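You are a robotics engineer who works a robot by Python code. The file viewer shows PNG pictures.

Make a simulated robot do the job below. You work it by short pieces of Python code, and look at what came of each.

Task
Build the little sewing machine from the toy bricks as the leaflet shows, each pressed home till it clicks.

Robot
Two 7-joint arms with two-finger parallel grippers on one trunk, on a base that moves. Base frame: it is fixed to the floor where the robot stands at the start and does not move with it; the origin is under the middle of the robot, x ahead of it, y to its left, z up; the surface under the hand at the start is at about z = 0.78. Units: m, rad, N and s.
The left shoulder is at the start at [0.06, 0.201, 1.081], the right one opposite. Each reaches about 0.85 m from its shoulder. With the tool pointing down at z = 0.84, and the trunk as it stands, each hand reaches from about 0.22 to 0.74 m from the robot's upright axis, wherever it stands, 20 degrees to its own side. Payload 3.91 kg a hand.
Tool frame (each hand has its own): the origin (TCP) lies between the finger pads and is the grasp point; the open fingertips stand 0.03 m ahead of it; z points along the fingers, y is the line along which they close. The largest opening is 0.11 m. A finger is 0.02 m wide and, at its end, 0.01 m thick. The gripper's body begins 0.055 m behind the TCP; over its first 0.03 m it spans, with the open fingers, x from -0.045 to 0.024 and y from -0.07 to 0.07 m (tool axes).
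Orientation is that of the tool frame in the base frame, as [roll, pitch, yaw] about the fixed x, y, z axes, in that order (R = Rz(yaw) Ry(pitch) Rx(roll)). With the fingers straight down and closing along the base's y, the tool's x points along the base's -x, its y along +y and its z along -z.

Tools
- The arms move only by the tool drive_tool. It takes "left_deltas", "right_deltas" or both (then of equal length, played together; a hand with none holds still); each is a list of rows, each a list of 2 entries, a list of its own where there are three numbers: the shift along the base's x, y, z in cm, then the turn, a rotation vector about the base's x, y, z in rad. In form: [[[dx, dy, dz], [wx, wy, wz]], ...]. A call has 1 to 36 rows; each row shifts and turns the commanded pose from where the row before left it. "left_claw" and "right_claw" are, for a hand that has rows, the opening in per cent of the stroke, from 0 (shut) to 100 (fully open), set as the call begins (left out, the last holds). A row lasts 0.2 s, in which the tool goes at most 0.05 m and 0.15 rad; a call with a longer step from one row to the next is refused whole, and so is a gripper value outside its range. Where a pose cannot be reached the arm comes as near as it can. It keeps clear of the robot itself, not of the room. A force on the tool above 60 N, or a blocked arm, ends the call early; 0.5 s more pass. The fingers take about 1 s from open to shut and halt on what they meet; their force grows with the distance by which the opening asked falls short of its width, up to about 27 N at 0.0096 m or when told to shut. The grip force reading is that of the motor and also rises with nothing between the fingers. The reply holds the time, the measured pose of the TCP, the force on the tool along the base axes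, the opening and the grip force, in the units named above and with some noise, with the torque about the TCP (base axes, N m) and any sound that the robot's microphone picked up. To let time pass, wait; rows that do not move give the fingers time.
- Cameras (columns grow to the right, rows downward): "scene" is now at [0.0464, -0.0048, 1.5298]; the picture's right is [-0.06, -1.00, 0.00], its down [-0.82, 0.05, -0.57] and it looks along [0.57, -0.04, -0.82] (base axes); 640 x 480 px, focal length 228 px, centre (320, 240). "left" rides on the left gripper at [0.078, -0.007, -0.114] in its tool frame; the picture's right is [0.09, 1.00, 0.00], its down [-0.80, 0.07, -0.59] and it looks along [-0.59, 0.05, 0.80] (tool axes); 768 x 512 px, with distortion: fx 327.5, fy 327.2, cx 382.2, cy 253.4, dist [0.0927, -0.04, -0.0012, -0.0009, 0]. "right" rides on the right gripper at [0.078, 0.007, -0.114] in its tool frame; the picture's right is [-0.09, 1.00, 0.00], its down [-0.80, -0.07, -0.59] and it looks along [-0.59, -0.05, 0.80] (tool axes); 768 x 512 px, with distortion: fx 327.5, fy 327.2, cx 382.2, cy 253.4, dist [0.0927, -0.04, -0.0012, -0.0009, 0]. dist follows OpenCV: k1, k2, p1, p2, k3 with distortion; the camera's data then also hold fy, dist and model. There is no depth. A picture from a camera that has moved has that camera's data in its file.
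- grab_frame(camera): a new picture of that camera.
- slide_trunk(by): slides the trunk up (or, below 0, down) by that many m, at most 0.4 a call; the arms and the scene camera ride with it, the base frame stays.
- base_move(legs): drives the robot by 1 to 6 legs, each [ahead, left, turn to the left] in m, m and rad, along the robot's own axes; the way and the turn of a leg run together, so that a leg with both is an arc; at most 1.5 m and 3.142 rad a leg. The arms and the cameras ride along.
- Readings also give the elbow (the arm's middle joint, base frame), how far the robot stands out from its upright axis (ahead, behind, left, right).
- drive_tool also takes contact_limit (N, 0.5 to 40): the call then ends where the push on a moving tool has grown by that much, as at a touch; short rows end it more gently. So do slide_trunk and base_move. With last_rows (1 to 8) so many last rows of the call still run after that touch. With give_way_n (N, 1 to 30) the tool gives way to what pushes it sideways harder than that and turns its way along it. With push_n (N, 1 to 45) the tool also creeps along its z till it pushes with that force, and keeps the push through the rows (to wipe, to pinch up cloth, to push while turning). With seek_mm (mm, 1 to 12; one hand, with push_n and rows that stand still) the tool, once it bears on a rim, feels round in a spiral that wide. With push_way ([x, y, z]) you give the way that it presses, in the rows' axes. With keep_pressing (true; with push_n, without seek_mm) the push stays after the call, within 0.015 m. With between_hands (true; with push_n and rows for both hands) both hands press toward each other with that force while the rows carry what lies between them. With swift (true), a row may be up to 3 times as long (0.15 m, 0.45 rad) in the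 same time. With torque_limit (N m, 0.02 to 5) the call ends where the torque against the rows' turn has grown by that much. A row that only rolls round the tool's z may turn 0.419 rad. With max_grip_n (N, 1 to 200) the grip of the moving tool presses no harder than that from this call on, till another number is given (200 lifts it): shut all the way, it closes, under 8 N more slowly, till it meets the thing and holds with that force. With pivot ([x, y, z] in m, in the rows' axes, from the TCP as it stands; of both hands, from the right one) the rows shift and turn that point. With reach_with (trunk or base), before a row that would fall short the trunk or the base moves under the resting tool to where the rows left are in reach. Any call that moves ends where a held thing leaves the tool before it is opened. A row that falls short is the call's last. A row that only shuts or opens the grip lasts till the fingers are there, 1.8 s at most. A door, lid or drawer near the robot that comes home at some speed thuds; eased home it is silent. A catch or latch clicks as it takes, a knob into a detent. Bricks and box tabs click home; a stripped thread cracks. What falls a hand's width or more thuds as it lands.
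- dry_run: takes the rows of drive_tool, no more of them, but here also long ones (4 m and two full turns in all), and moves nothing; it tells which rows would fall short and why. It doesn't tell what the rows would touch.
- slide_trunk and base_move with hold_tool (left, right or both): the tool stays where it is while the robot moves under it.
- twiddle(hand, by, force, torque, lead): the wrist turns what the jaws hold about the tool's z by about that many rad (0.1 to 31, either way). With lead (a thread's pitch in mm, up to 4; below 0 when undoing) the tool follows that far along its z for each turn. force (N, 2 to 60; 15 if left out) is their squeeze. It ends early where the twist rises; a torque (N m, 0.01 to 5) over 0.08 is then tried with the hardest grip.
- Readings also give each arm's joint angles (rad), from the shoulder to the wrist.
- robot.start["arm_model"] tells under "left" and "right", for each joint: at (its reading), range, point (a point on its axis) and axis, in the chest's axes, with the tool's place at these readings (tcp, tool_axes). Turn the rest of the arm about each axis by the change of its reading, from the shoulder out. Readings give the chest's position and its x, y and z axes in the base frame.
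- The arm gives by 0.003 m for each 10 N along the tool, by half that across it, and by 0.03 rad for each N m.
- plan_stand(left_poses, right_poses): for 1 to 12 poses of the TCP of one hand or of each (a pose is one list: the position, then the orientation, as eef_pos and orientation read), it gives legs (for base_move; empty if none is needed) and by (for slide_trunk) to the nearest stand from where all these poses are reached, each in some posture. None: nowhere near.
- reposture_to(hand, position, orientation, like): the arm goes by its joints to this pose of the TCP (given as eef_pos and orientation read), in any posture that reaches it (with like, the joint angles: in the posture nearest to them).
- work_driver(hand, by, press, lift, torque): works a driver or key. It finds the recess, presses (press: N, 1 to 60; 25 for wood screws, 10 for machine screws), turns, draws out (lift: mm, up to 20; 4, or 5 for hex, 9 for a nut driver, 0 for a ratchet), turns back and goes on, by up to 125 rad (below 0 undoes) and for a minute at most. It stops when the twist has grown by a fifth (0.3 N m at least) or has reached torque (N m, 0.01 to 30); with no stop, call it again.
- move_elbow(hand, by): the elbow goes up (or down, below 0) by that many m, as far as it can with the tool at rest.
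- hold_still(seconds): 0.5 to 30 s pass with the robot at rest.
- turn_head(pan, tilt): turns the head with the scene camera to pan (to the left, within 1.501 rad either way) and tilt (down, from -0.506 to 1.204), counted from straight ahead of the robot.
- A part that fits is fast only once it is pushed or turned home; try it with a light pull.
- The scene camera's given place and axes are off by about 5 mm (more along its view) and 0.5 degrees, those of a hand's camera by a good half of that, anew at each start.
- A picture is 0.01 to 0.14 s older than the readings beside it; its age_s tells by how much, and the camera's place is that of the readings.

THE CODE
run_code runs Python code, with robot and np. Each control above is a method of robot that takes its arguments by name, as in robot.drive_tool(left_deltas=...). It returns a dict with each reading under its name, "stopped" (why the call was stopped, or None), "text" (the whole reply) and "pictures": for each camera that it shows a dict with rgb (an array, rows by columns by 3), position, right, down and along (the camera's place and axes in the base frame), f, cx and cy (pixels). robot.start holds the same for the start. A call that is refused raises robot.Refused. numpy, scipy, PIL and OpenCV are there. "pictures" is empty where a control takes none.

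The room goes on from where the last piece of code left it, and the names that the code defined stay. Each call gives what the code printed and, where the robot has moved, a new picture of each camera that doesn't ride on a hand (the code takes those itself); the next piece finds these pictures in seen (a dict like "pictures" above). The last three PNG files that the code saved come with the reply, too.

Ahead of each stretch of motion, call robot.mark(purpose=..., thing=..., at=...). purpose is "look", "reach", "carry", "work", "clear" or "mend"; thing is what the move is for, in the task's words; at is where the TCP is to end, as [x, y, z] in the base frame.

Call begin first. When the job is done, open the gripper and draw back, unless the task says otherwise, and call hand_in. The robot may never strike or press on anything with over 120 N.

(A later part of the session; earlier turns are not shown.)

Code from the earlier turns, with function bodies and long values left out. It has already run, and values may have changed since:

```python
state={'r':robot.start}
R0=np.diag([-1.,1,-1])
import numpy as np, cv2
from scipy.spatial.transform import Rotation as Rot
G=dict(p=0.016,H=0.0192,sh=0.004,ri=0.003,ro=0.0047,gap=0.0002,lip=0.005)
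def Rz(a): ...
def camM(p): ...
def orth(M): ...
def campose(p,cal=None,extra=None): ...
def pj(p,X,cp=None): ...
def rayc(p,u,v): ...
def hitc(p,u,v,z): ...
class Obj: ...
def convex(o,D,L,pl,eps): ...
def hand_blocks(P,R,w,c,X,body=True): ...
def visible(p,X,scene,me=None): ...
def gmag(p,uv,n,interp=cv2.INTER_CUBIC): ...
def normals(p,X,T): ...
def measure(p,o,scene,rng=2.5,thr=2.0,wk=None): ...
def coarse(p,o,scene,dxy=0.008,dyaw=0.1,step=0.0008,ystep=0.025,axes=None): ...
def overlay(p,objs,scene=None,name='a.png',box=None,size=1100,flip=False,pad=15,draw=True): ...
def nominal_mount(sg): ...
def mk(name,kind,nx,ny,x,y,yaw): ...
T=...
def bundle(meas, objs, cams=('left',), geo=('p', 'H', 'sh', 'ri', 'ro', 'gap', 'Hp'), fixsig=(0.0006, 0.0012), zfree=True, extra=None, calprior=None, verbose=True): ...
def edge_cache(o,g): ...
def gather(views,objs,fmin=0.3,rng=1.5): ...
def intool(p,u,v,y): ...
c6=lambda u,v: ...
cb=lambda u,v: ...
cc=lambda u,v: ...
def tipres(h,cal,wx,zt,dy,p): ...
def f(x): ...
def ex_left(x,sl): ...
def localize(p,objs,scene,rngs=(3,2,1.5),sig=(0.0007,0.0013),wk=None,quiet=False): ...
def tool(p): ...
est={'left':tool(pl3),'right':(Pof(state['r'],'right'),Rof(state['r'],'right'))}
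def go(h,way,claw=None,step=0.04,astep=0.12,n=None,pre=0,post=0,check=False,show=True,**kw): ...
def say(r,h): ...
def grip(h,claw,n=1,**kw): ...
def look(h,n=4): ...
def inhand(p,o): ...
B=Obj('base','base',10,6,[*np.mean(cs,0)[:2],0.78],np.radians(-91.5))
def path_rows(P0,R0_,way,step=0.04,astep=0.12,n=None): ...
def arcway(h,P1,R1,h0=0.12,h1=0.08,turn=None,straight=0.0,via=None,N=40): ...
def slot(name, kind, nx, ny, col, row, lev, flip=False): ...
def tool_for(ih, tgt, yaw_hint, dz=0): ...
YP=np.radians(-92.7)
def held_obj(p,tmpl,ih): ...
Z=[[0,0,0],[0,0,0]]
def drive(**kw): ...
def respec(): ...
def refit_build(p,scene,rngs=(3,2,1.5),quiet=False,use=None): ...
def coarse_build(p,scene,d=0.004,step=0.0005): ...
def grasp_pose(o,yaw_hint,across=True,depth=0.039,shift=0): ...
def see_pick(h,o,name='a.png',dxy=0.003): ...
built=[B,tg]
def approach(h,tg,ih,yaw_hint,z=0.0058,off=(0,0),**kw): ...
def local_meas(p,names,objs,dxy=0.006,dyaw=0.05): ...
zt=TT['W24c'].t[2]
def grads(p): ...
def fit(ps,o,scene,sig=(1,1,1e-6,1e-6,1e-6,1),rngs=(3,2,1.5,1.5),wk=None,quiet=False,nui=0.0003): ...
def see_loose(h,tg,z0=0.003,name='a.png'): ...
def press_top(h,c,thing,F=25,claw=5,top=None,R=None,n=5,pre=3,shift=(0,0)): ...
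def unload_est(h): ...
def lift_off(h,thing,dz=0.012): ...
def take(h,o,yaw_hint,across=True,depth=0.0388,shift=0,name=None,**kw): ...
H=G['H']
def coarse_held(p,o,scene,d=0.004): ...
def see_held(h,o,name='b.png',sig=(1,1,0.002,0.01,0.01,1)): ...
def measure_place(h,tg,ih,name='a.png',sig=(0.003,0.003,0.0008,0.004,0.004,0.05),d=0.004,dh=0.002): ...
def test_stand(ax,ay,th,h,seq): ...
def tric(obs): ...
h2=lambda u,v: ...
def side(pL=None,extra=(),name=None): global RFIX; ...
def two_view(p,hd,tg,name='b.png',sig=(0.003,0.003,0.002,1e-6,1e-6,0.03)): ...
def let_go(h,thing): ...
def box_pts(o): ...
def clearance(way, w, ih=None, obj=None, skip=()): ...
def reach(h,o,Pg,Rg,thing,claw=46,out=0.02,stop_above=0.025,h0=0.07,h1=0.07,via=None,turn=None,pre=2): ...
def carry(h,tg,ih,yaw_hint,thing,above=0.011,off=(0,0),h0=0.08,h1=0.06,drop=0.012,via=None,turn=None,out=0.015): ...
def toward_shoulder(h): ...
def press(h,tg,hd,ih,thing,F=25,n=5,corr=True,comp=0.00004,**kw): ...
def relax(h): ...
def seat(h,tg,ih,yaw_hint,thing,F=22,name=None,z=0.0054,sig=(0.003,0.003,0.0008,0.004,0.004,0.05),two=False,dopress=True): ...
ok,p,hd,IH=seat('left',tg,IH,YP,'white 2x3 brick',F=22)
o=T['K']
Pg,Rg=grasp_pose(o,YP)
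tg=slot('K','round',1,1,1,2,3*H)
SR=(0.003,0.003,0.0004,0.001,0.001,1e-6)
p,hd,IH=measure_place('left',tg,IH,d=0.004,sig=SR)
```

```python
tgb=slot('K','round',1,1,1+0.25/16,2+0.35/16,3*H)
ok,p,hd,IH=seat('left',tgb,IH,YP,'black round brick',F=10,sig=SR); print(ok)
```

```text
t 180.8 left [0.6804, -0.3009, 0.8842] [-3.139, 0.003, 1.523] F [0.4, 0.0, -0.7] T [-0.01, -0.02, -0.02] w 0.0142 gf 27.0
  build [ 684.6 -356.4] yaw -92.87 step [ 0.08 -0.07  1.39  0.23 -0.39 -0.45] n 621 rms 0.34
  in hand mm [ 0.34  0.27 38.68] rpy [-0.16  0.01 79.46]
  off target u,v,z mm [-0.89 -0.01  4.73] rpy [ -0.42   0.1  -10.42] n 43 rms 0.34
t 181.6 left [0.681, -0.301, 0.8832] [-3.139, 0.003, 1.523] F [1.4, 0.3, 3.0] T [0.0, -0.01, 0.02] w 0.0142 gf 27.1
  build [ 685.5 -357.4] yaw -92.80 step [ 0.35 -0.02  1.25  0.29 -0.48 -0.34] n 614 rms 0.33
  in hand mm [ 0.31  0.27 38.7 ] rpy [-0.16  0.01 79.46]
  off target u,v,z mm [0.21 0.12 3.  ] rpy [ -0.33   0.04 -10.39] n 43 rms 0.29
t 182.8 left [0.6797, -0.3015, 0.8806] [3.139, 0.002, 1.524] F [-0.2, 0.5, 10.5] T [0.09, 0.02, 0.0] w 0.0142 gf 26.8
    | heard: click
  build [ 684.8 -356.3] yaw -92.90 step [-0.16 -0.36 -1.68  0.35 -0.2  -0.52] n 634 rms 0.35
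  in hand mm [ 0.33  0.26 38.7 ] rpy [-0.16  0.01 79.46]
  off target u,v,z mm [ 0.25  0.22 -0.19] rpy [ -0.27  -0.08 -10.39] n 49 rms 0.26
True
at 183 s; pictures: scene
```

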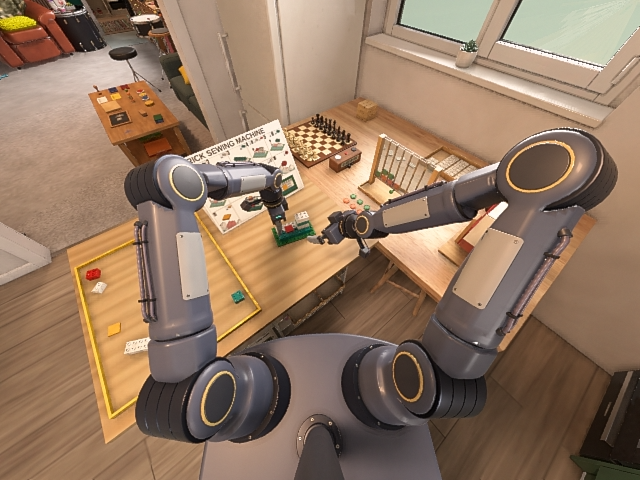

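```python
built.append(slot('K','round',1,1,1,2,3*H))
let_go('left','black round brick')
o=T['P28']; o.t[:2]=[0.5056,0.0956]; o.R=Rz(np.radians(21.25)); Pg,Rg=grasp_pose(o,np.radians(-160),depth=0.0335,shift=-0.026); print(Pg)
reach('left',o,Pg,Rg,'teal 2x8 plate',claw=44,h0=0.04,h1=0.09)
p,ih=see_pick('left',o,dxy=0.005)
overlay(p,list(T.values()),name='a.png',box=(0,0,768,330),size=1100);
q=side(); overlay(q,built,name='b.png',flip=True,size=800,draw=False);
```

```text
t 183.4 left [0.6799, -0.3015, 0.8807] [-3.139, 0.002, 1.523] F [0.8, -0.5, 1.8] T [0.01, -0.02, -0.02] w 0.0142 gf 27.1
[0.4814 0.0862 0.818 ]
  path clearance (np.float64(0.015981276942505444), 'K', 2)
t 187.5 left [0.4819, 0.0845, 0.8426] [3.14, 0.0, 0.377] F [0.1, -0.1, 0.0] T [0.01, -0.03, 0.03] w 0.0483 gf 0.0
P28: t [505.85  96.24 784.54] rpy [ 0.   -0.   21.31] n 459 rms 0.34
  in hand mm [25.81 -0.88 58.49] rpy [  0.01   0.07 179.7 ]
  view fix [-4.44  4.54 -0.91  1.65 -2.21 -2.73] n 1694 rms 0.38
at 188 s; pictures: scene, a.png, b.png
```

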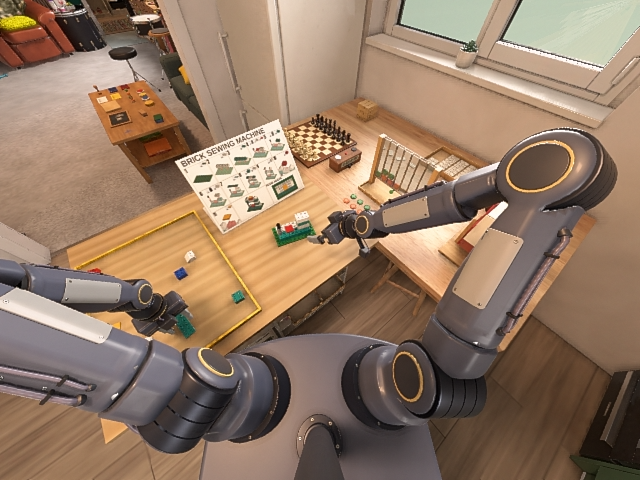

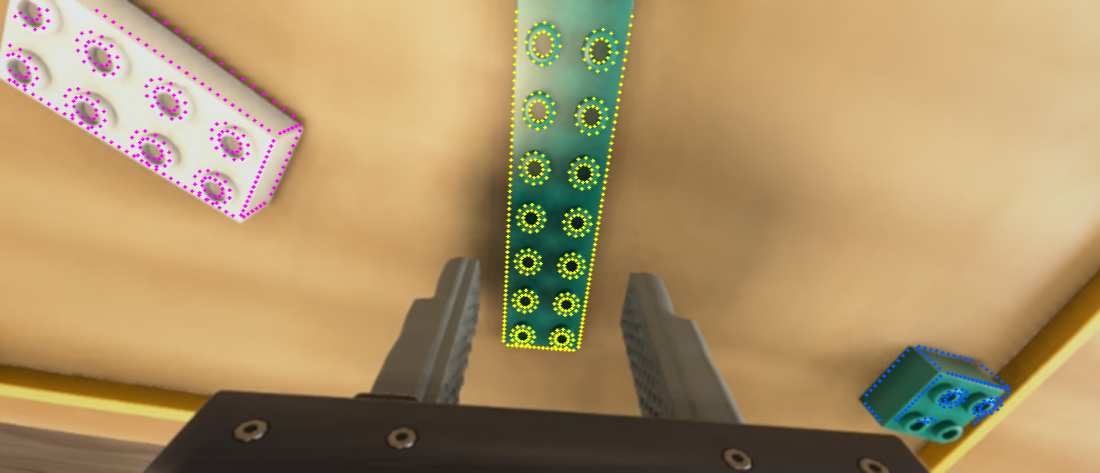

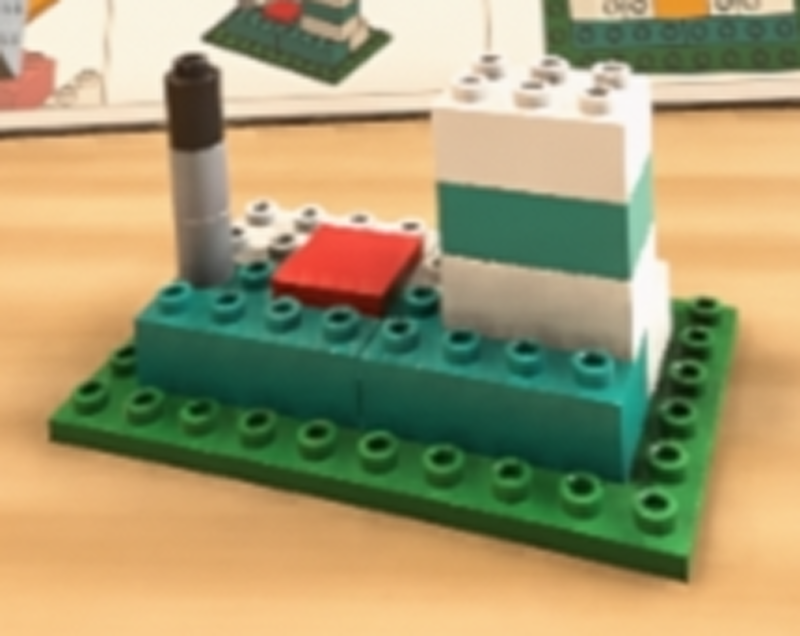

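```python
Pg,Rg=grasp_pose(o,np.radians(-160),depth=0.0330,shift=-0.026); go('left',[(Pg,Rg)],step=0.015)
p=look('left'); c=o.copy(); coarse(p,c,[c],0.003,0.02,step=0.0005); fit(p,c,[c],sig=(1,1,1,0.005,0.005,1)); ih=inhand(p,c); o.t=c.t.copy()
if ih[0][2]>0.0346:
    r=drive(left_deltas=[[[0,0,-(ih[0][2]-0.0333)*100],[0,0,0]]]+[Z]*4,left_claw=0); say(r,'left'); o.t[2]=zt
else: grip('left',0)
p,IH=see_held('left',o,name='c.png')
assert 0.028<state['r']['left_grip_width']<0.033
del T['P28']; tg=slot('P28','plate',8,2,1,2,4*H)
carry('left',tg,IH,YP,'teal 2x8 plate',h0=0.11,h1=0.05,above=0.012)
p,hd,IH=measure_place('left',tg,IH,d=0.004,sig=(0.003,0.003,0.001,0.005,0.02,0.05))
```

```text
t 188.3 left [0.4815, 0.0863, 0.8174] [3.138, 0.002, 0.368] F [0.2, 0.7, -0.6] T [-0.02, 0.03, 0.02] w 0.0483 gf 0.0
P28: t [504.78  96.38 784.92] rpy [ 0.08 -0.04 21.39] n 449 rms 0.34
  in hand mm [25.3   0.29 33.23] rpy [   0.18   -0.08 -179.77]
t 189.3 left [0.4818, 0.086, 0.8179] [3.138, 0.003, 0.368] F [0.1, -0.1, 2.6] T [-0.08, 0.07, -0.01] w 0.0309 gf 26.7
P28: t [505.56  96.56 784.85] rpy [ 0.3  -0.05 21.12] n 408 rms 0.34
  in hand mm [26.    0.06 33.79] rpy [  0.37  -0.2  179.96]
  path clearance (np.float64(0.026726842656312217), 'W23b', 35)
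t 193.5 left [0.6829, -0.3826, 0.9076] [3.14, -0.001, 1.522] F [-0.4, -0.9, 0.2] T [-0.03, 0.02, -0.02] w 0.0309 gf 26.8
  build [ 685.5 -356.4] yaw -92.75 step [ 0.21 -0.11  2.6  -0.41 -0.05 -0.27] n 605 rms 0.37
  in hand mm [26.01 -0.09 33.66] rpy [   0.9    -0.22 -179.92]
  off target u,v,z mm [ 0.03 -0.81 12.46] rpy [ 0.68 -0.31 -0.01] n 414 rms 0.25
at 194 s; pictures: scene, c.png, a.png
```

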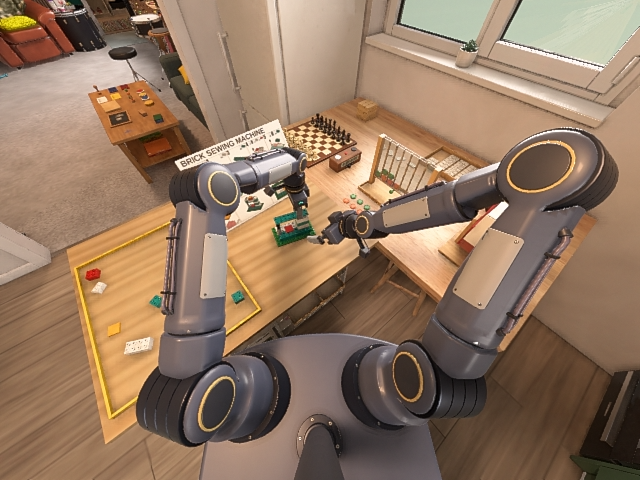

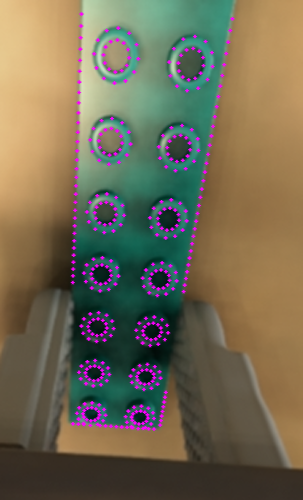

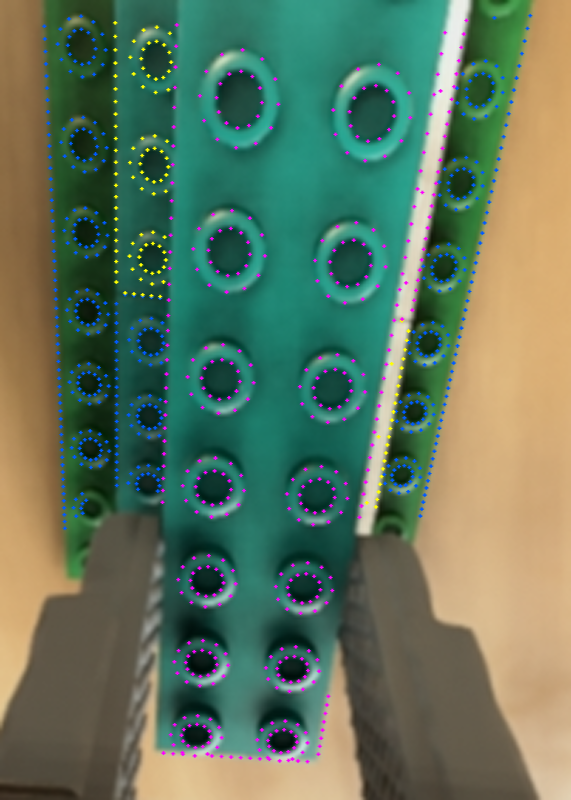

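```python
IH=(IH[0],R0@Rot.from_euler('xyz',[0.25,-0.2,-179.95],degrees=True).as_matrix())
SP=(0.003,0.003,0.0008,0.0005,0.01,0.05)
approach('left',tg,IH,YP,z=0.0058)
p,hd,IH=measure_place('left',tg,IH,d=0.002,sig=SP,name=None)
q,c=two_view(p,hd,tg,name=None); overlay(q,[hd]+built,name='b.png',flip=True,box=(310,110,470,200),size=1440);
```

```text
t 194.2 left [0.6833, -0.3819, 0.8999] [3.133, 0.001, 1.52] F [-0.2, -0.4, -0.3] T [-0.01, -0.01, -0.02] w 0.0309 gf 26.9
  build [ 685.5 -356.6] yaw -92.91 step [ 0.02  0.29 -2.87 -0.42 -0.03 -0.25] n 601 rms 0.35
  in hand mm [26.   -0.04 33.7 ] rpy [   0.56   -0.19 -179.91]
  off target u,v,z mm [-0.18  0.52  5.15] rpy [ 0.1  -0.04 -0.02] n 415 rms 0.22
  view fix [-4.46  1.74 -0.92  4.31 -1.75 -0.95] n 1523 rms 0.38
  two views off u,v,z [-0.04  0.54  4.62] n 770 rms 0.38
at 194 s; pictures: scene, b.png
```

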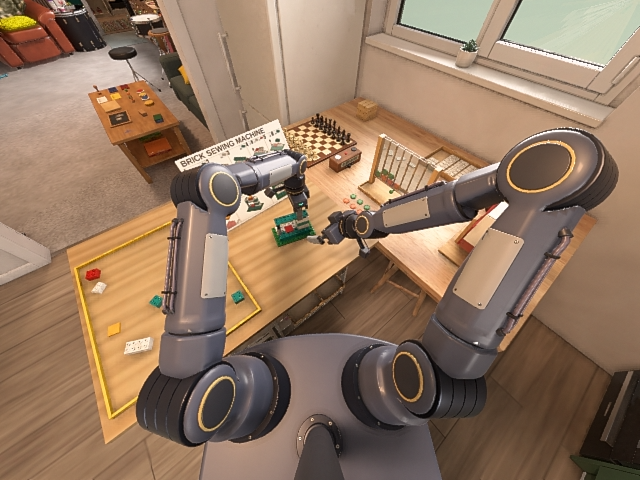

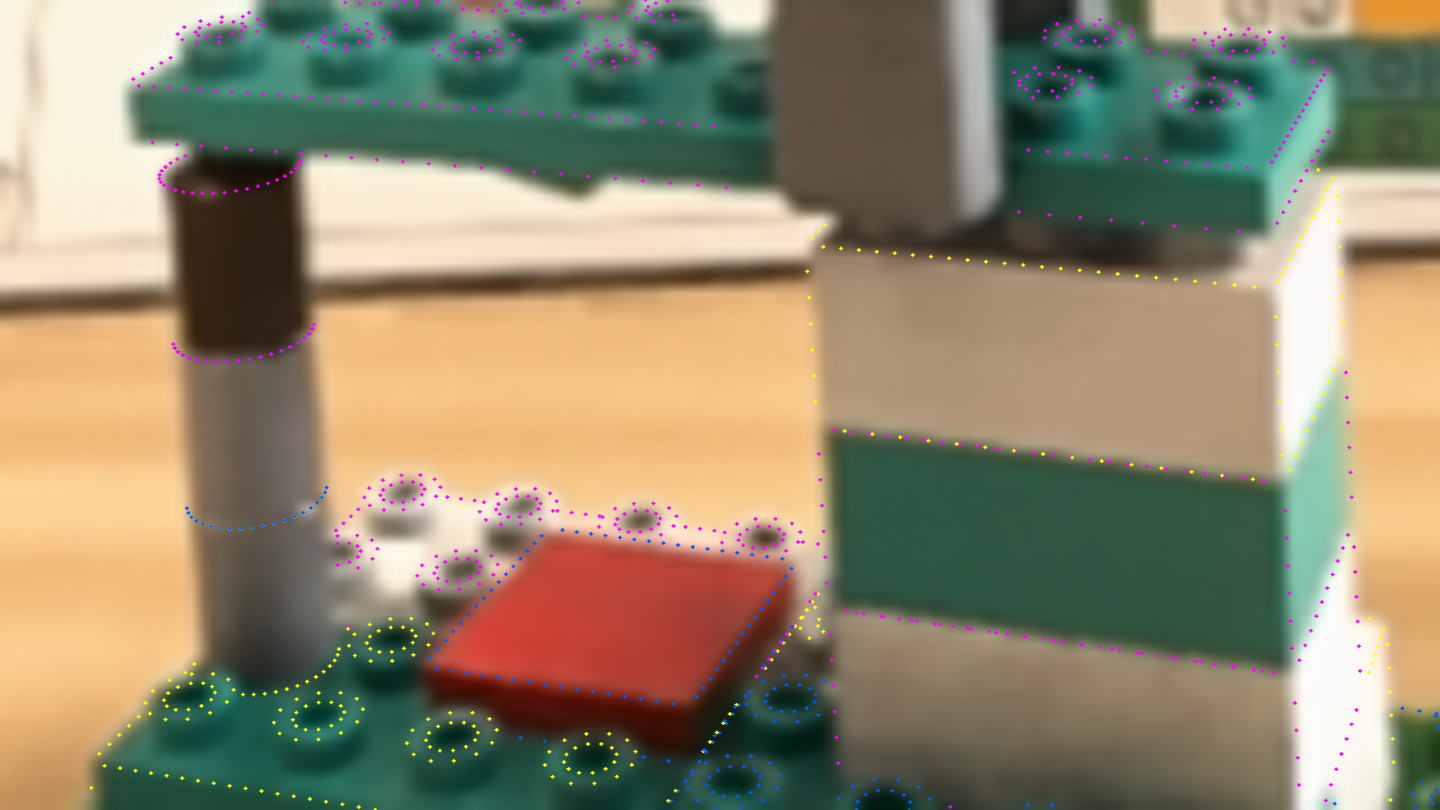

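```python
robot.mark(purpose='work',thing='teal 2x8 plate',at=(est['left'][0]+tg.t-hd.t).tolist())
dv=B.R@np.array([0.00015,-0.00035,0])
r=drive(left_deltas=[[(dv*100).tolist(),[0,0,0]],Z,Z],push_n=2.5); say(r,'left')
p,hd,IH=measure_place('left',tg,IH,d=0.002,sig=SP,name=None)
q,c=two_view(p,hd,tg,name=None); overlay(q,[hd]+built,name='b.png',flip=True,box=(310,140,470,205),size=1440,draw=False);
```

```text
t 195.0 left [0.6836, -0.3818, 0.8982] [3.134, 0.001, 1.522] F [-1.1, 0.7, 3.0] T [0.04, 0.04, 0.03] w 0.0309 gf 26.8
  build [ 684.1 -356.9] yaw -92.66 step [ 0.01  0.16  4.43  0.01 -0.17 -0.46] n 593 rms 0.36
  in hand mm [26.   -0.06 33.71] rpy [   0.73   -0.18 -179.92]
  off target u,v,z mm [0.22 0.26 3.8 ] rpy [ 0.24 -0.13 -0.1 ] n 415 rms 0.22
  view fix [-5.56  0.4  -1.02  4.34 -2.23  1.64] n 1520 rms 0.39
  two views off u,v,z [0.36 0.29 3.3 ] n 783 rms 0.38
at 195 s; pictures: scene, b.png
```

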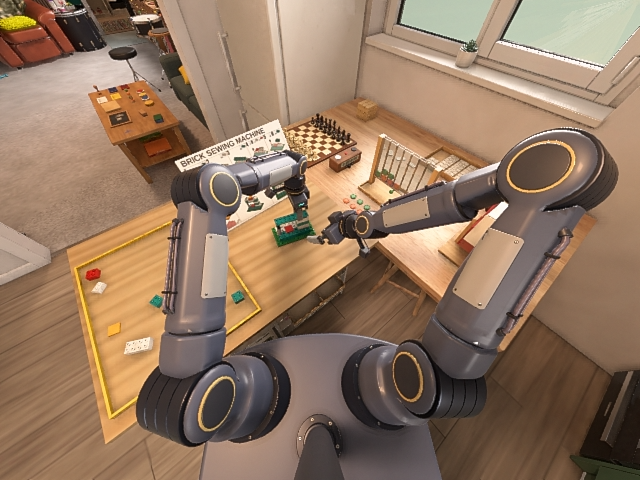

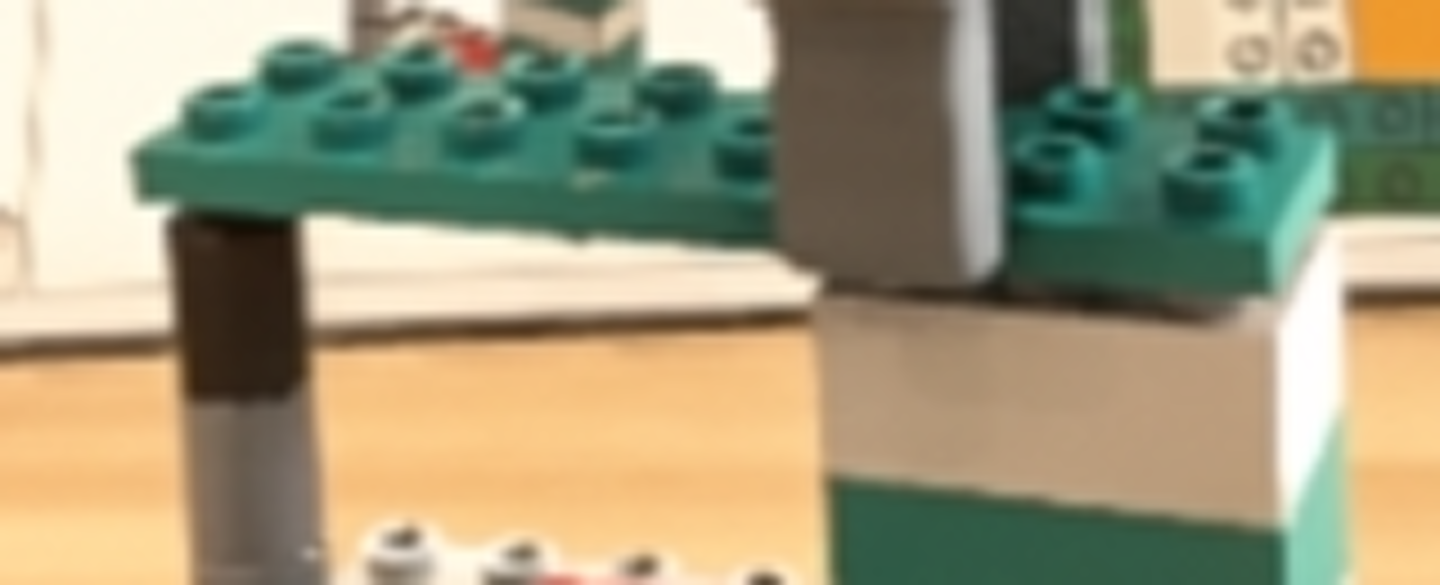

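```python
ok=press('left',tg,hd,IH,'teal 2x8 plate',F=24,corr=False); print(ok)
p,hd,IH=measure_place('left',tg,IH,d=0.002,sig=SP,name=None)
q,c=two_view(p,hd,tg,name=None); overlay(q,[hd]+built,name='b.png',flip=True,box=(310,140,470,205),size=1440,draw=False);
```

```text
t 196.3 left [0.6836, -0.3824, 0.895] [3.128, 0.007, 1.523] F [-3.3, 2.0, 23.3] T [0.1, 0.11, 0.0] w 0.031 gf 27.2
    | heard: click
True
  build [ 683.8 -356.5] yaw -92.73 step [ 0.29 -0.12 -1.2  -0.61 -0.11 -0.32] n 590 rms 0.36
  in hand mm [25.92 -0.03 33.6 ] rpy [   1.1    -0.16 -179.98]
  off target u,v,z mm [0.17 0.19 0.13] rpy [ 0.31  0.21 -0.13] n 416 rms 0.24
  view fix [-4.9   1.38 -0.77  4.51 -2.77  0.78] n 1478 rms 0.37
  two views off u,v,z [ 0.3   0.21 -0.26] n 792 rms 0.38
at 196 s; pictures: scene, b.png
```

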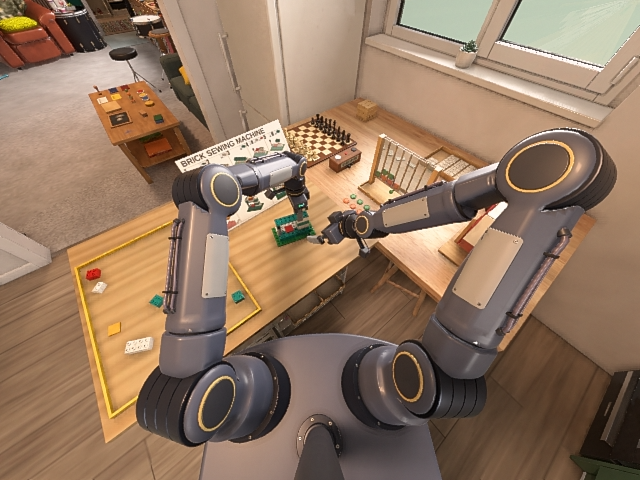

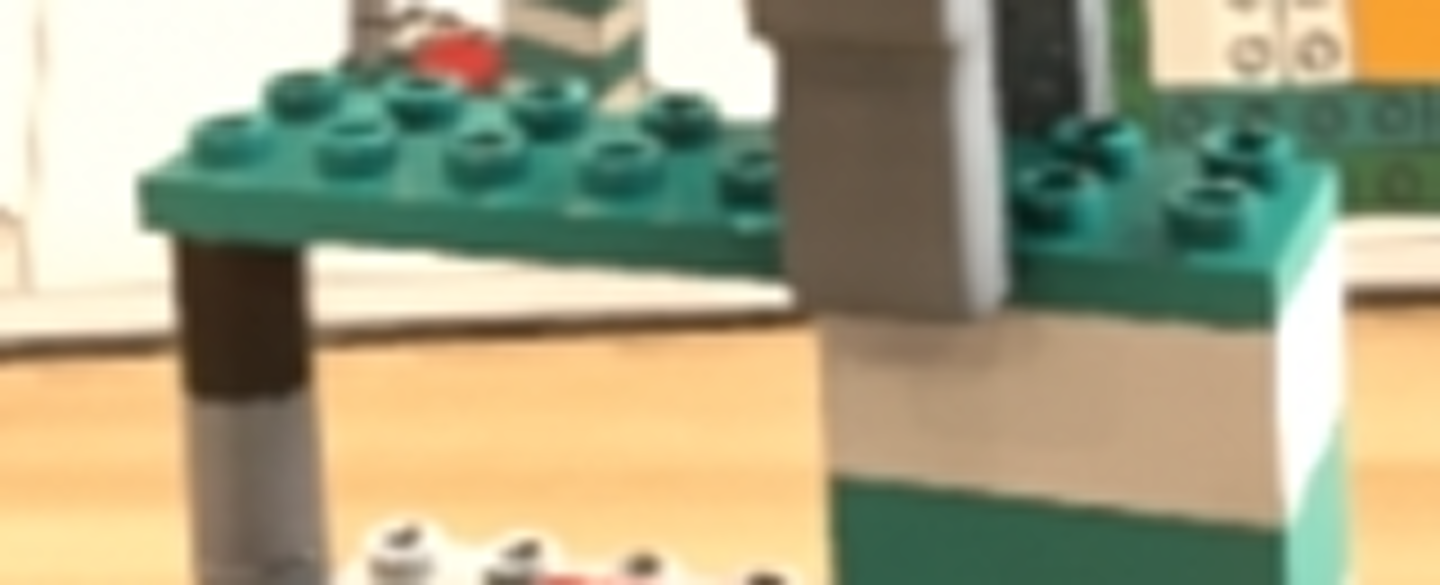

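```python
built.append(tg); L5=4*H+G['Hp']
let_go('left','teal 2x8 plate')
o=T['T22b']; Pg,Rg=grasp_pose(o,YP); print(Pg)
reach('left',o,Pg,Rg,'teal 2x2 brick',claw=42,h0=0.04,h1=0.10,out=0.025)
p,ih=see_pick('left',o,dxy=0.005)
overlay(p,list(T.values()),name='a.png',box=(0,0,768,330),size=1100);
```

```text
t 197.1 left [0.684, -0.3826, 0.895] [3.129, 0.007, 1.52] F [-1.2, 0.4, 1.5] T [-0.16, -0.13, 0.03] w 0.0309 gf 27.4
[ 0.5014 -0.0876  0.8235]
  path clearance (np.float64(0.011253726116453887), 'T22b', 38)
t 201.6 left [0.5023, -0.0881, 0.8454] [-3.134, 0.006, 1.75] F [0.7, 0.0, 0.1] T [-0.02, 0.0, 0.02] w 0.0461 gf 0.1
T22b: t [499.45 -87.02 784.54] rpy [-0.    0.    9.02] n 180 rms 0.23
  in hand mm [ 0.79 -0.05 61.12] rpy [ 0.23 -0.39 88.74]
at 202 s; pictures: scene, a.png
```

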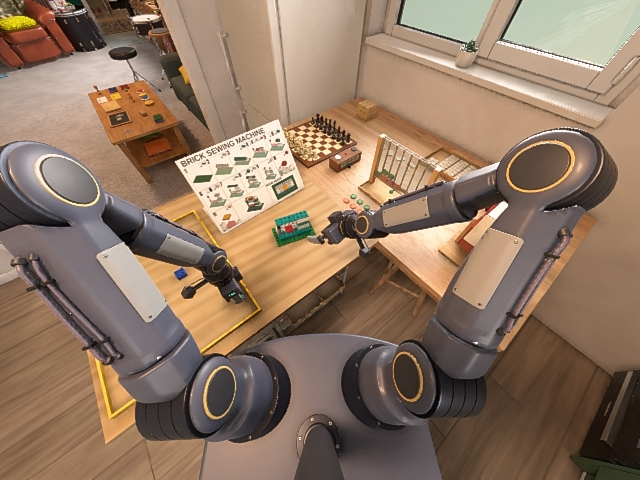

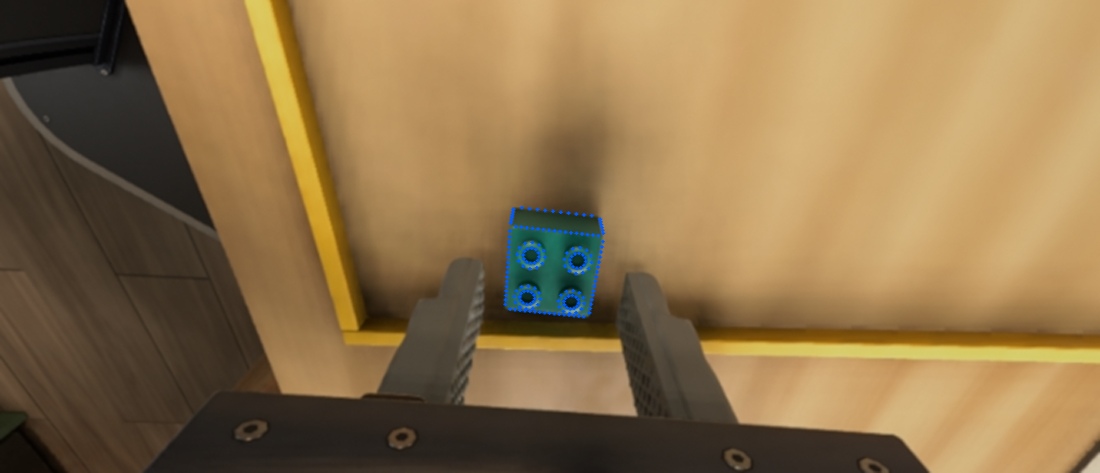

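```python
p,IH=take('left',o,YP,depth=0.038)
assert 0.028<state['r']['left_grip_width']<0.033
del T['T22b']; tg=slot('T22b','brick',2,2,7,2,L5)
carry('left',tg,IH,YP,'teal 2x2 brick',h0=0.09,h1=0.04,via=[0.66,-0.20,0.975])
p,hd,IH=measure_place('left',tg,IH,d=0.004)
```

```text
t 202.4 left [0.5016, -0.087, 0.8233] [-3.139, -0.003, 1.735] F [1.6, -0.7, 0.4] T [0.0, -0.02, -0.01] w 0.0461 gf 0.0
t 203.4 left [0.5019, -0.0877, 0.8233] [3.14, -0.002, 1.733] F [0.7, -0.9, 3.1] T [0.07, 0.02, 0.0] w 0.0306 gf 27.3
T22b: t [501.04 -88.19 784.34] rpy [-0.21 -0.09  9.11] n 148 rms 0.26
  in hand mm [-0.69  0.15 39.28] rpy [-0.27 -0.02 89.8 ]
  path clearance (np.float64(0.0262606021946664), 'P28', 35)
t 207.2 left [0.6817, -0.4039, 0.9185] [-3.141, -0.011, 1.522] F [-0.7, -0.1, 0.2] T [0.02, -0.03, -0.02] w 0.0306 gf 26.8
  build [ 685.1 -357.4] yaw -92.82 step [ 0.27 -0.31 -1.68  0.55 -0.78 -2.05] n 944 rms 0.36
  in hand mm [-0.68  0.18 39.51] rpy [-0.23 -0.01 89.99]
  off target u,v,z mm [-1.25 -0.96 11.55] rpy [ 0.27 -0.04  0.01] n 151 rms 0.28
at 207 s; pictures: scene, a.png
```

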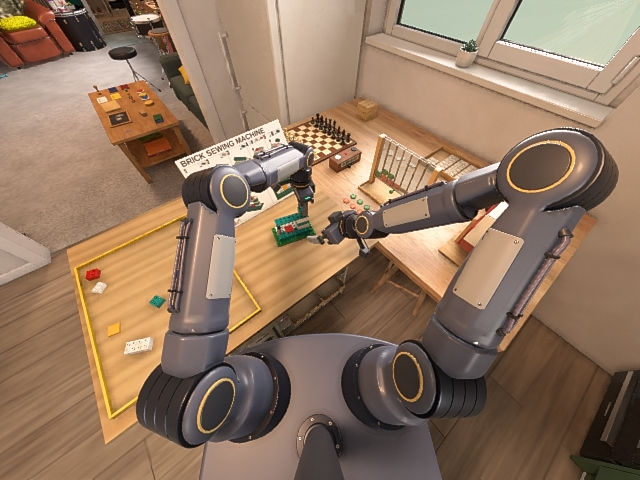

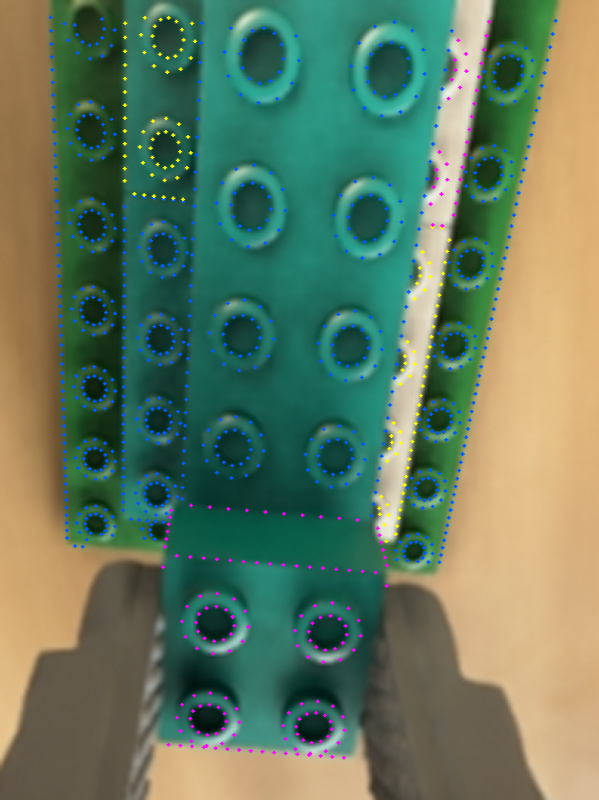

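```python
ok,p,hd,IH=seat('left',tg,IH,YP,'teal 2x2 brick',F=17,sig=(0.003,0.003,0.0004,0.002,0.002,0.05)); print(ok)
```

```text
t 207.9 left [0.6838, -0.4056, 0.9113] [-3.139, -0.011, 1.523] F [-0.4, -0.3, 0.2] T [0.02, 0.04, -0.01] w 0.0306 gf 27.1
  build [ 684.2 -356.7] yaw -92.84 step [ 0.63 -0.35 -0.35  0.74 -1.3  -3.3 ] n 909 rms 0.40
  in hand mm [-0.7   0.19 39.56] rpy [-0.22 -0.01 89.95]
  off target u,v,z mm [0.3  1.22 4.82] rpy [ 0.32  0.04 -0.02] n 145 rms 0.28
t 208.4 left [0.6825, -0.4041, 0.9117] [3.139, 0.001, 1.524] F [0.1, -0.2, 0.8] T [0.01, 0.02, 0.0] w 0.0306 gf 27.0
  build [ 685.3 -356.5] yaw -92.87 step [ 0.6  -0.32 -0.48  0.2  -0.64 -2.17] n 902 rms 0.38
  in hand mm [-0.74  0.19 39.62] rpy [-0.22 -0.01 90.02]
  off target u,v,z mm [-0.18 -0.8   4.76] rpy [-0.34 -0.24  0.04] n 149 rms 0.29
t 209.2 left [0.683, -0.4043, 0.9108] [3.141, 0.003, 1.524] F [-0.8, 1.0, 2.5] T [0.0, 0.06, 0.01] w 0.0306 gf 27.2
  build [ 684.3 -357.5] yaw -92.85 step [ 0.51  0.02  0.35 -0.4  -1.08 -2.52] n 910 rms 0.37
  in hand mm [-0.75  0.2  39.67] rpy [-0.21 -0.01 89.99]
  off target u,v,z mm [0.32 0.23 3.26] rpy [-0.3 -0.2 -0. ] n 147 rms 0.28
t 210.4 left [0.6829, -0.4039, 0.9066] [3.139, 0.001, 1.524] F [-0.7, 0.1, 17.7] T [0.15, 0.15, 0.02] w 0.0306 gf 27.2
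    | heard: click
  build [ 685.  -356.5] yaw -92.72 step [ 0.19  0.04  2.27 -0.38 -0.57 -2.01] n 903 rms 0.40
  in hand mm [-0.78  0.22 39.7 ] rpy [-0.2  -0.01 89.96]
  off target u,v,z mm [ 0.29  0.26 -0.02] rpy [-0.37 -0.28 -0.  ] n 146 rms 0.27
True
at 210 s; pictures: scene
```

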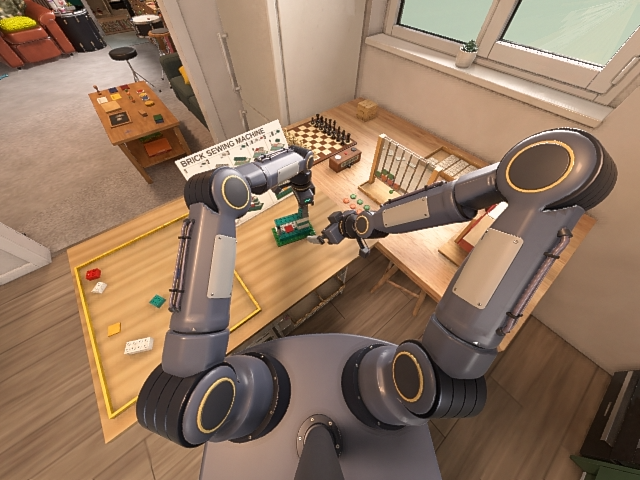

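```python
built.append(tg)
let_go('left','teal 2x2 brick')
o=T['W24a']; Pg,Rg=grasp_pose(o,YP); print(Pg)
reach('left',o,Pg,Rg,'white 2x4 brick',claw=42,h0=0.04,h1=0.09,via=[0.62,-0.10,0.955])
p,ih=see_pick('left',o,dxy=0.005)
overlay(p,list(T.values()),name='a.png',box=(0,0,768,330),size=1100);
```

```text
t 211.1 left [0.683, -0.4039, 0.9066] [3.141, 0.001, 1.524] F [-0.9, 1.0, 2.2] T [0.0, 0.04, 0.04] w 0.0306 gf 27.2
[0.4774 0.2116 0.8235]
  path clearance (np.float64(0.011253726116453887), 'W24a', 38)
t 216.5 left [0.4773, 0.2114, 0.8458] [3.136, 0.0, 1.359] F [-0.4, 0.6, 0.4] T [-0.01, -0.04, 0.0] w 0.0465 gf 0.1
W24a: t [475.91 210.44 784.54] rpy [ 0.    0.   77.54] n 298 rms 0.20
  in hand mm [-1.5  -0.87 62.74] rpy [  0.17  -0.05 179.72]
at 217 s; pictures: scene, a.png
```

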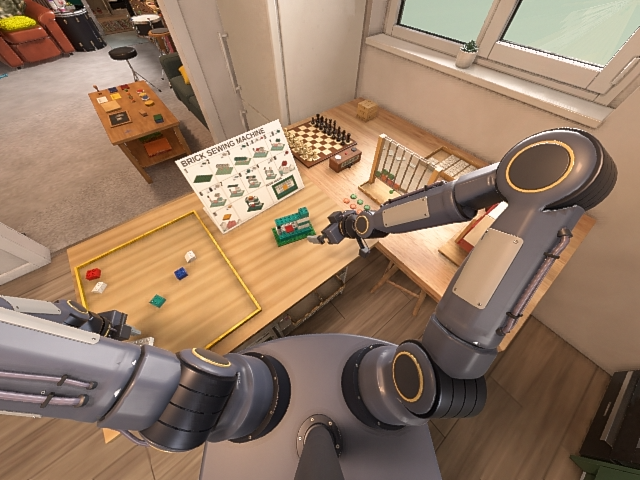

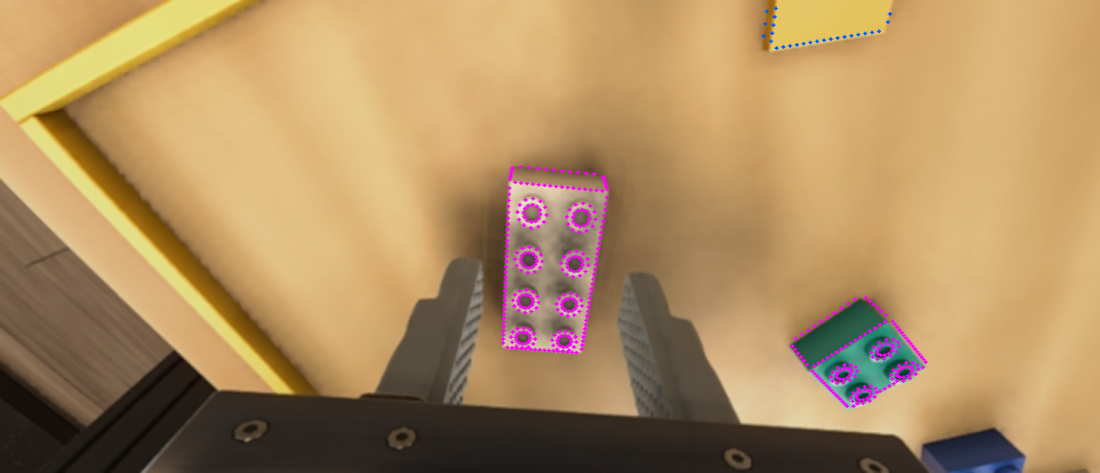

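```python
p,IH=take('left',o,YP,depth=0.037)
assert 0.028<state['r']['left_grip_width']<0.033
del T['W24a']; tg=slot('W24a','brick',4,2,3,2,L5)
_cl=clearance
carry_kw=dict(h0=0.10,h1=0.04,via=[0.62,-0.08,0.975],off=(-0.006,0),drop=0.02,above=0.012)
carry('left',tg,IH,YP,'white 2x4 brick',**carry_kw)
p,hd,IH=measure_place('left',tg,IH,d=0.004)
```

```text
t 217.3 left [0.4774, 0.2098, 0.8191] [-3.135, 0.0, 1.35] F [-0.3, 0.0, -0.4] T [0.0, 0.02, 0.0] w 0.0465 gf 0.0
t 218.6 left [0.4774, 0.21, 0.8194] [-3.137, 0.002, 1.35] F [0.8, -0.6, 0.0] T [0.0, -0.01, 0.01] w 0.0308 gf 26.5
W24a: t [477.36 211.53 784.56] rpy [ 0.23 -0.03 77.29] n 261 rms 0.22
  in hand mm [ 0.93  0.06 35.51] rpy [ -0.14  -0.04 179.87]
  path clearance (np.float64(0.018967353515827182), 'T22b', 35)
t 223.3 left [0.6856, -0.3519, 0.9168] [3.14, -0.001, 1.53] F [0.0, -0.1, -0.4] T [0.01, 0.0, 0.02] w 0.0308 gf 26.4
  build [ 685.6 -356.8] yaw -92.62 step [ 0.57 -0.37  1.72  0.07 -1.3  -2.42] n 938 rms 0.38
  in hand mm [ 0.85  0.08 35.55] rpy [ -0.16  -0.05 179.83]
  off target u,v,z mm [-6.01 -0.04 13.44] rpy [-0.38 -0.12  0.14] n 266 rms 0.19
at 223 s; pictures: scene, a.png
```

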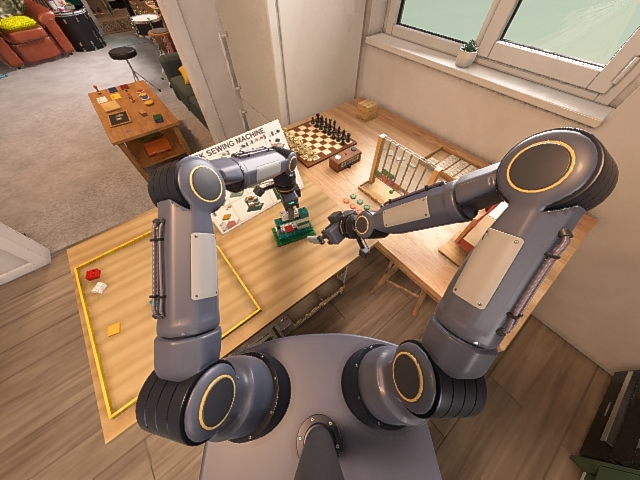

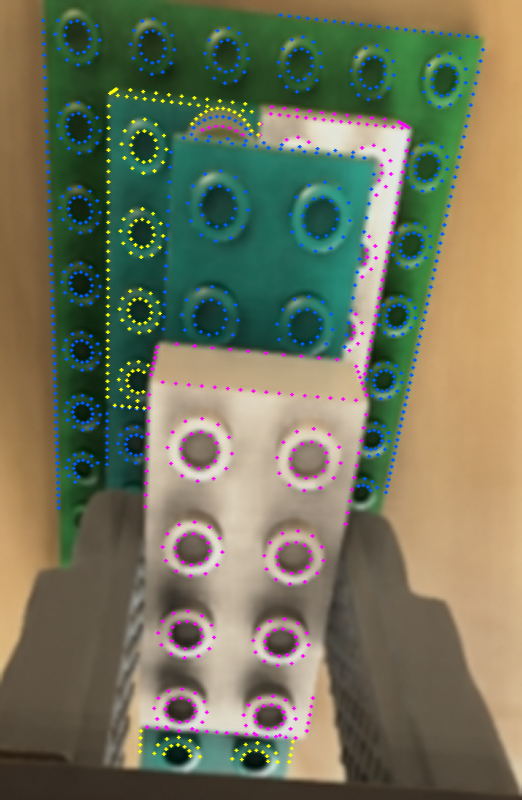

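```python
def biased(tg,du=0.15,dv=0.2):
    k,nx,ny,col,row,lev,flip=tg.spec; return slot(tg.name,k,nx,ny,col+du/16,row+dv/16,lev,flip)
SB=(0.003,0.003,0.0005,0.002,0.003,0.05)
ok,p,hd,IH=seat('left',biased(tg,0.0,0.2),IH,YP,'white 2x4 brick',F=24,sig=SB); print(ok)
q=side(p,[hd]); overlay(q,[hd]+built,name='b.png',flip=True,box=(310,130,470,230),size=1280,draw=False);
```

```text
t 224.0 left [0.6855, -0.3575, 0.9074] [-3.137, 0.006, 1.521] F [-0.6, -0.1, -0.5] T [0.01, 0.04, -0.03] w 0.0308 gf 26.6
  build [ 684.9 -357.4] yaw -92.79 step [ 0.29 -0.54 -2.88  0.26 -0.95 -1.49] n 869 rms 0.39
  in hand mm [ 0.83  0.08 35.58] rpy [ -0.17  -0.05 179.84]
  off target u,v,z mm [0.15 0.13 4.59] rpy [-0.08  0.35 -0.32] n 266 rms 0.19
t 224.8 left [0.6858, -0.3579, 0.9059] [-3.138, 0.005, 1.529] F [-0.4, 1.2, 4.7] T [0.1, 0.07, -0.02] w 0.0308 gf 27.3
  build [ 684.3 -355.7] yaw -92.77 step [ 0.44 -0.31  0.4   0.39 -1.46 -2.51] n 858 rms 0.39
  in hand mm [ 0.83  0.09 35.58] rpy [ -0.18  -0.05 179.83]
  off target u,v,z mm [ 0.15 -0.03  3.57] rpy [-0.08  0.24  0.09] n 265 rms 0.18
t 226.1 left [0.6854, -0.3573, 0.9027] [3.141, 0.004, 1.529] F [1.0, 2.4, 21.6] T [0.16, -0.03, -0.06] w 0.0308 gf 26.8
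    | heard: click
  build [ 685. -357.] yaw -92.64 step [ 0.69 -0.34  2.27  0.51 -1.02 -3.  ] n 851 rms 0.40
  in hand mm [ 0.69  0.13 35.7 ] rpy [ -0.18  -0.08 179.83]
  off target u,v,z mm [0.34 0.02 0.18] rpy [-0.26  0.28  0.06] n 268 rms 0.20
True
  view fix [-3.85  1.49 -1.36  4.41 -4.48  1.09] n 1786 rms 0.39
at 226 s; pictures: scene, b.png
```

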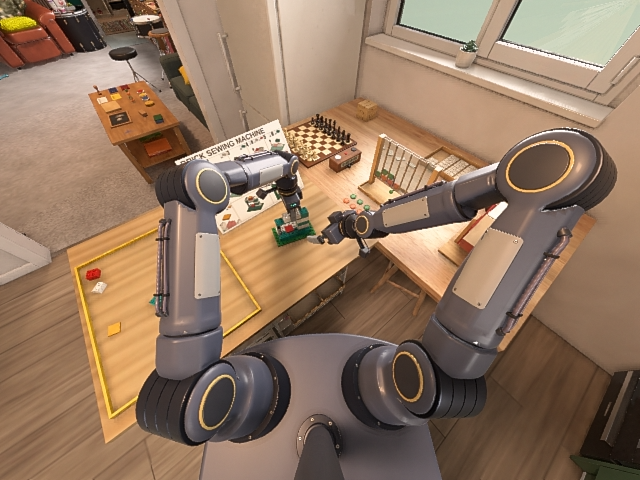

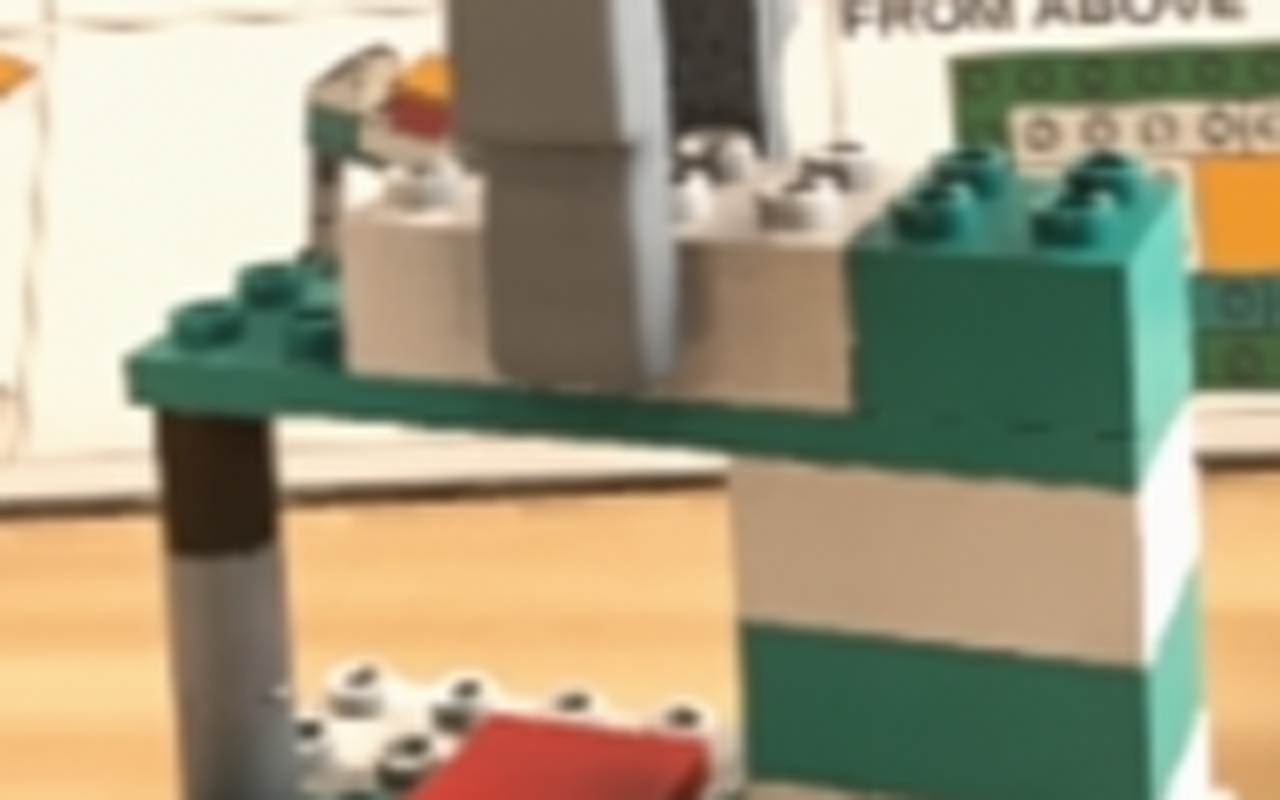

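```python
built.append(slot(tg.name,*tg.spec))
let_go('left','white 2x4 brick')
o=T['T22a']; Pg,Rg=grasp_pose(o,np.radians(-70)); print(Pg)
reach('left',o,Pg,Rg,'teal 2x2 brick',claw=42,h0=0.04,h1=0.10,out=0.025)
p,ih=see_pick('left',o,dxy=0.005)
overlay(p,list(T.values()),name='a.png',box=(0,0,768,330),size=1100);
```

```text
t 226.8 left [0.6855, -0.3573, 0.9027] [-3.138, 0.003, 1.529] F [1.2, -0.1, 2.4] T [-0.04, -0.14, 0.03] w 0.0308 gf 27.5
[0.5983 0.1545 0.8235]
  path clearance (np.float64(0.011253726116453875), 'T22a', 38)
t 231.7 left [0.5987, 0.1546, 0.8462] [-3.134, 0.0, 2.276] F [0.0, 0.1, 0.9] T [0.0, 0.0, 0.02] w 0.0455 gf 0.0
T22a: t [598.72 155.07 784.54] rpy [-0.  -0.  40.6] n 176 rms 0.25
  in hand mm [-1.2   0.47 62.84] rpy [-0.05 -0.35 90.06]
at 232 s; pictures: scene, a.png
```

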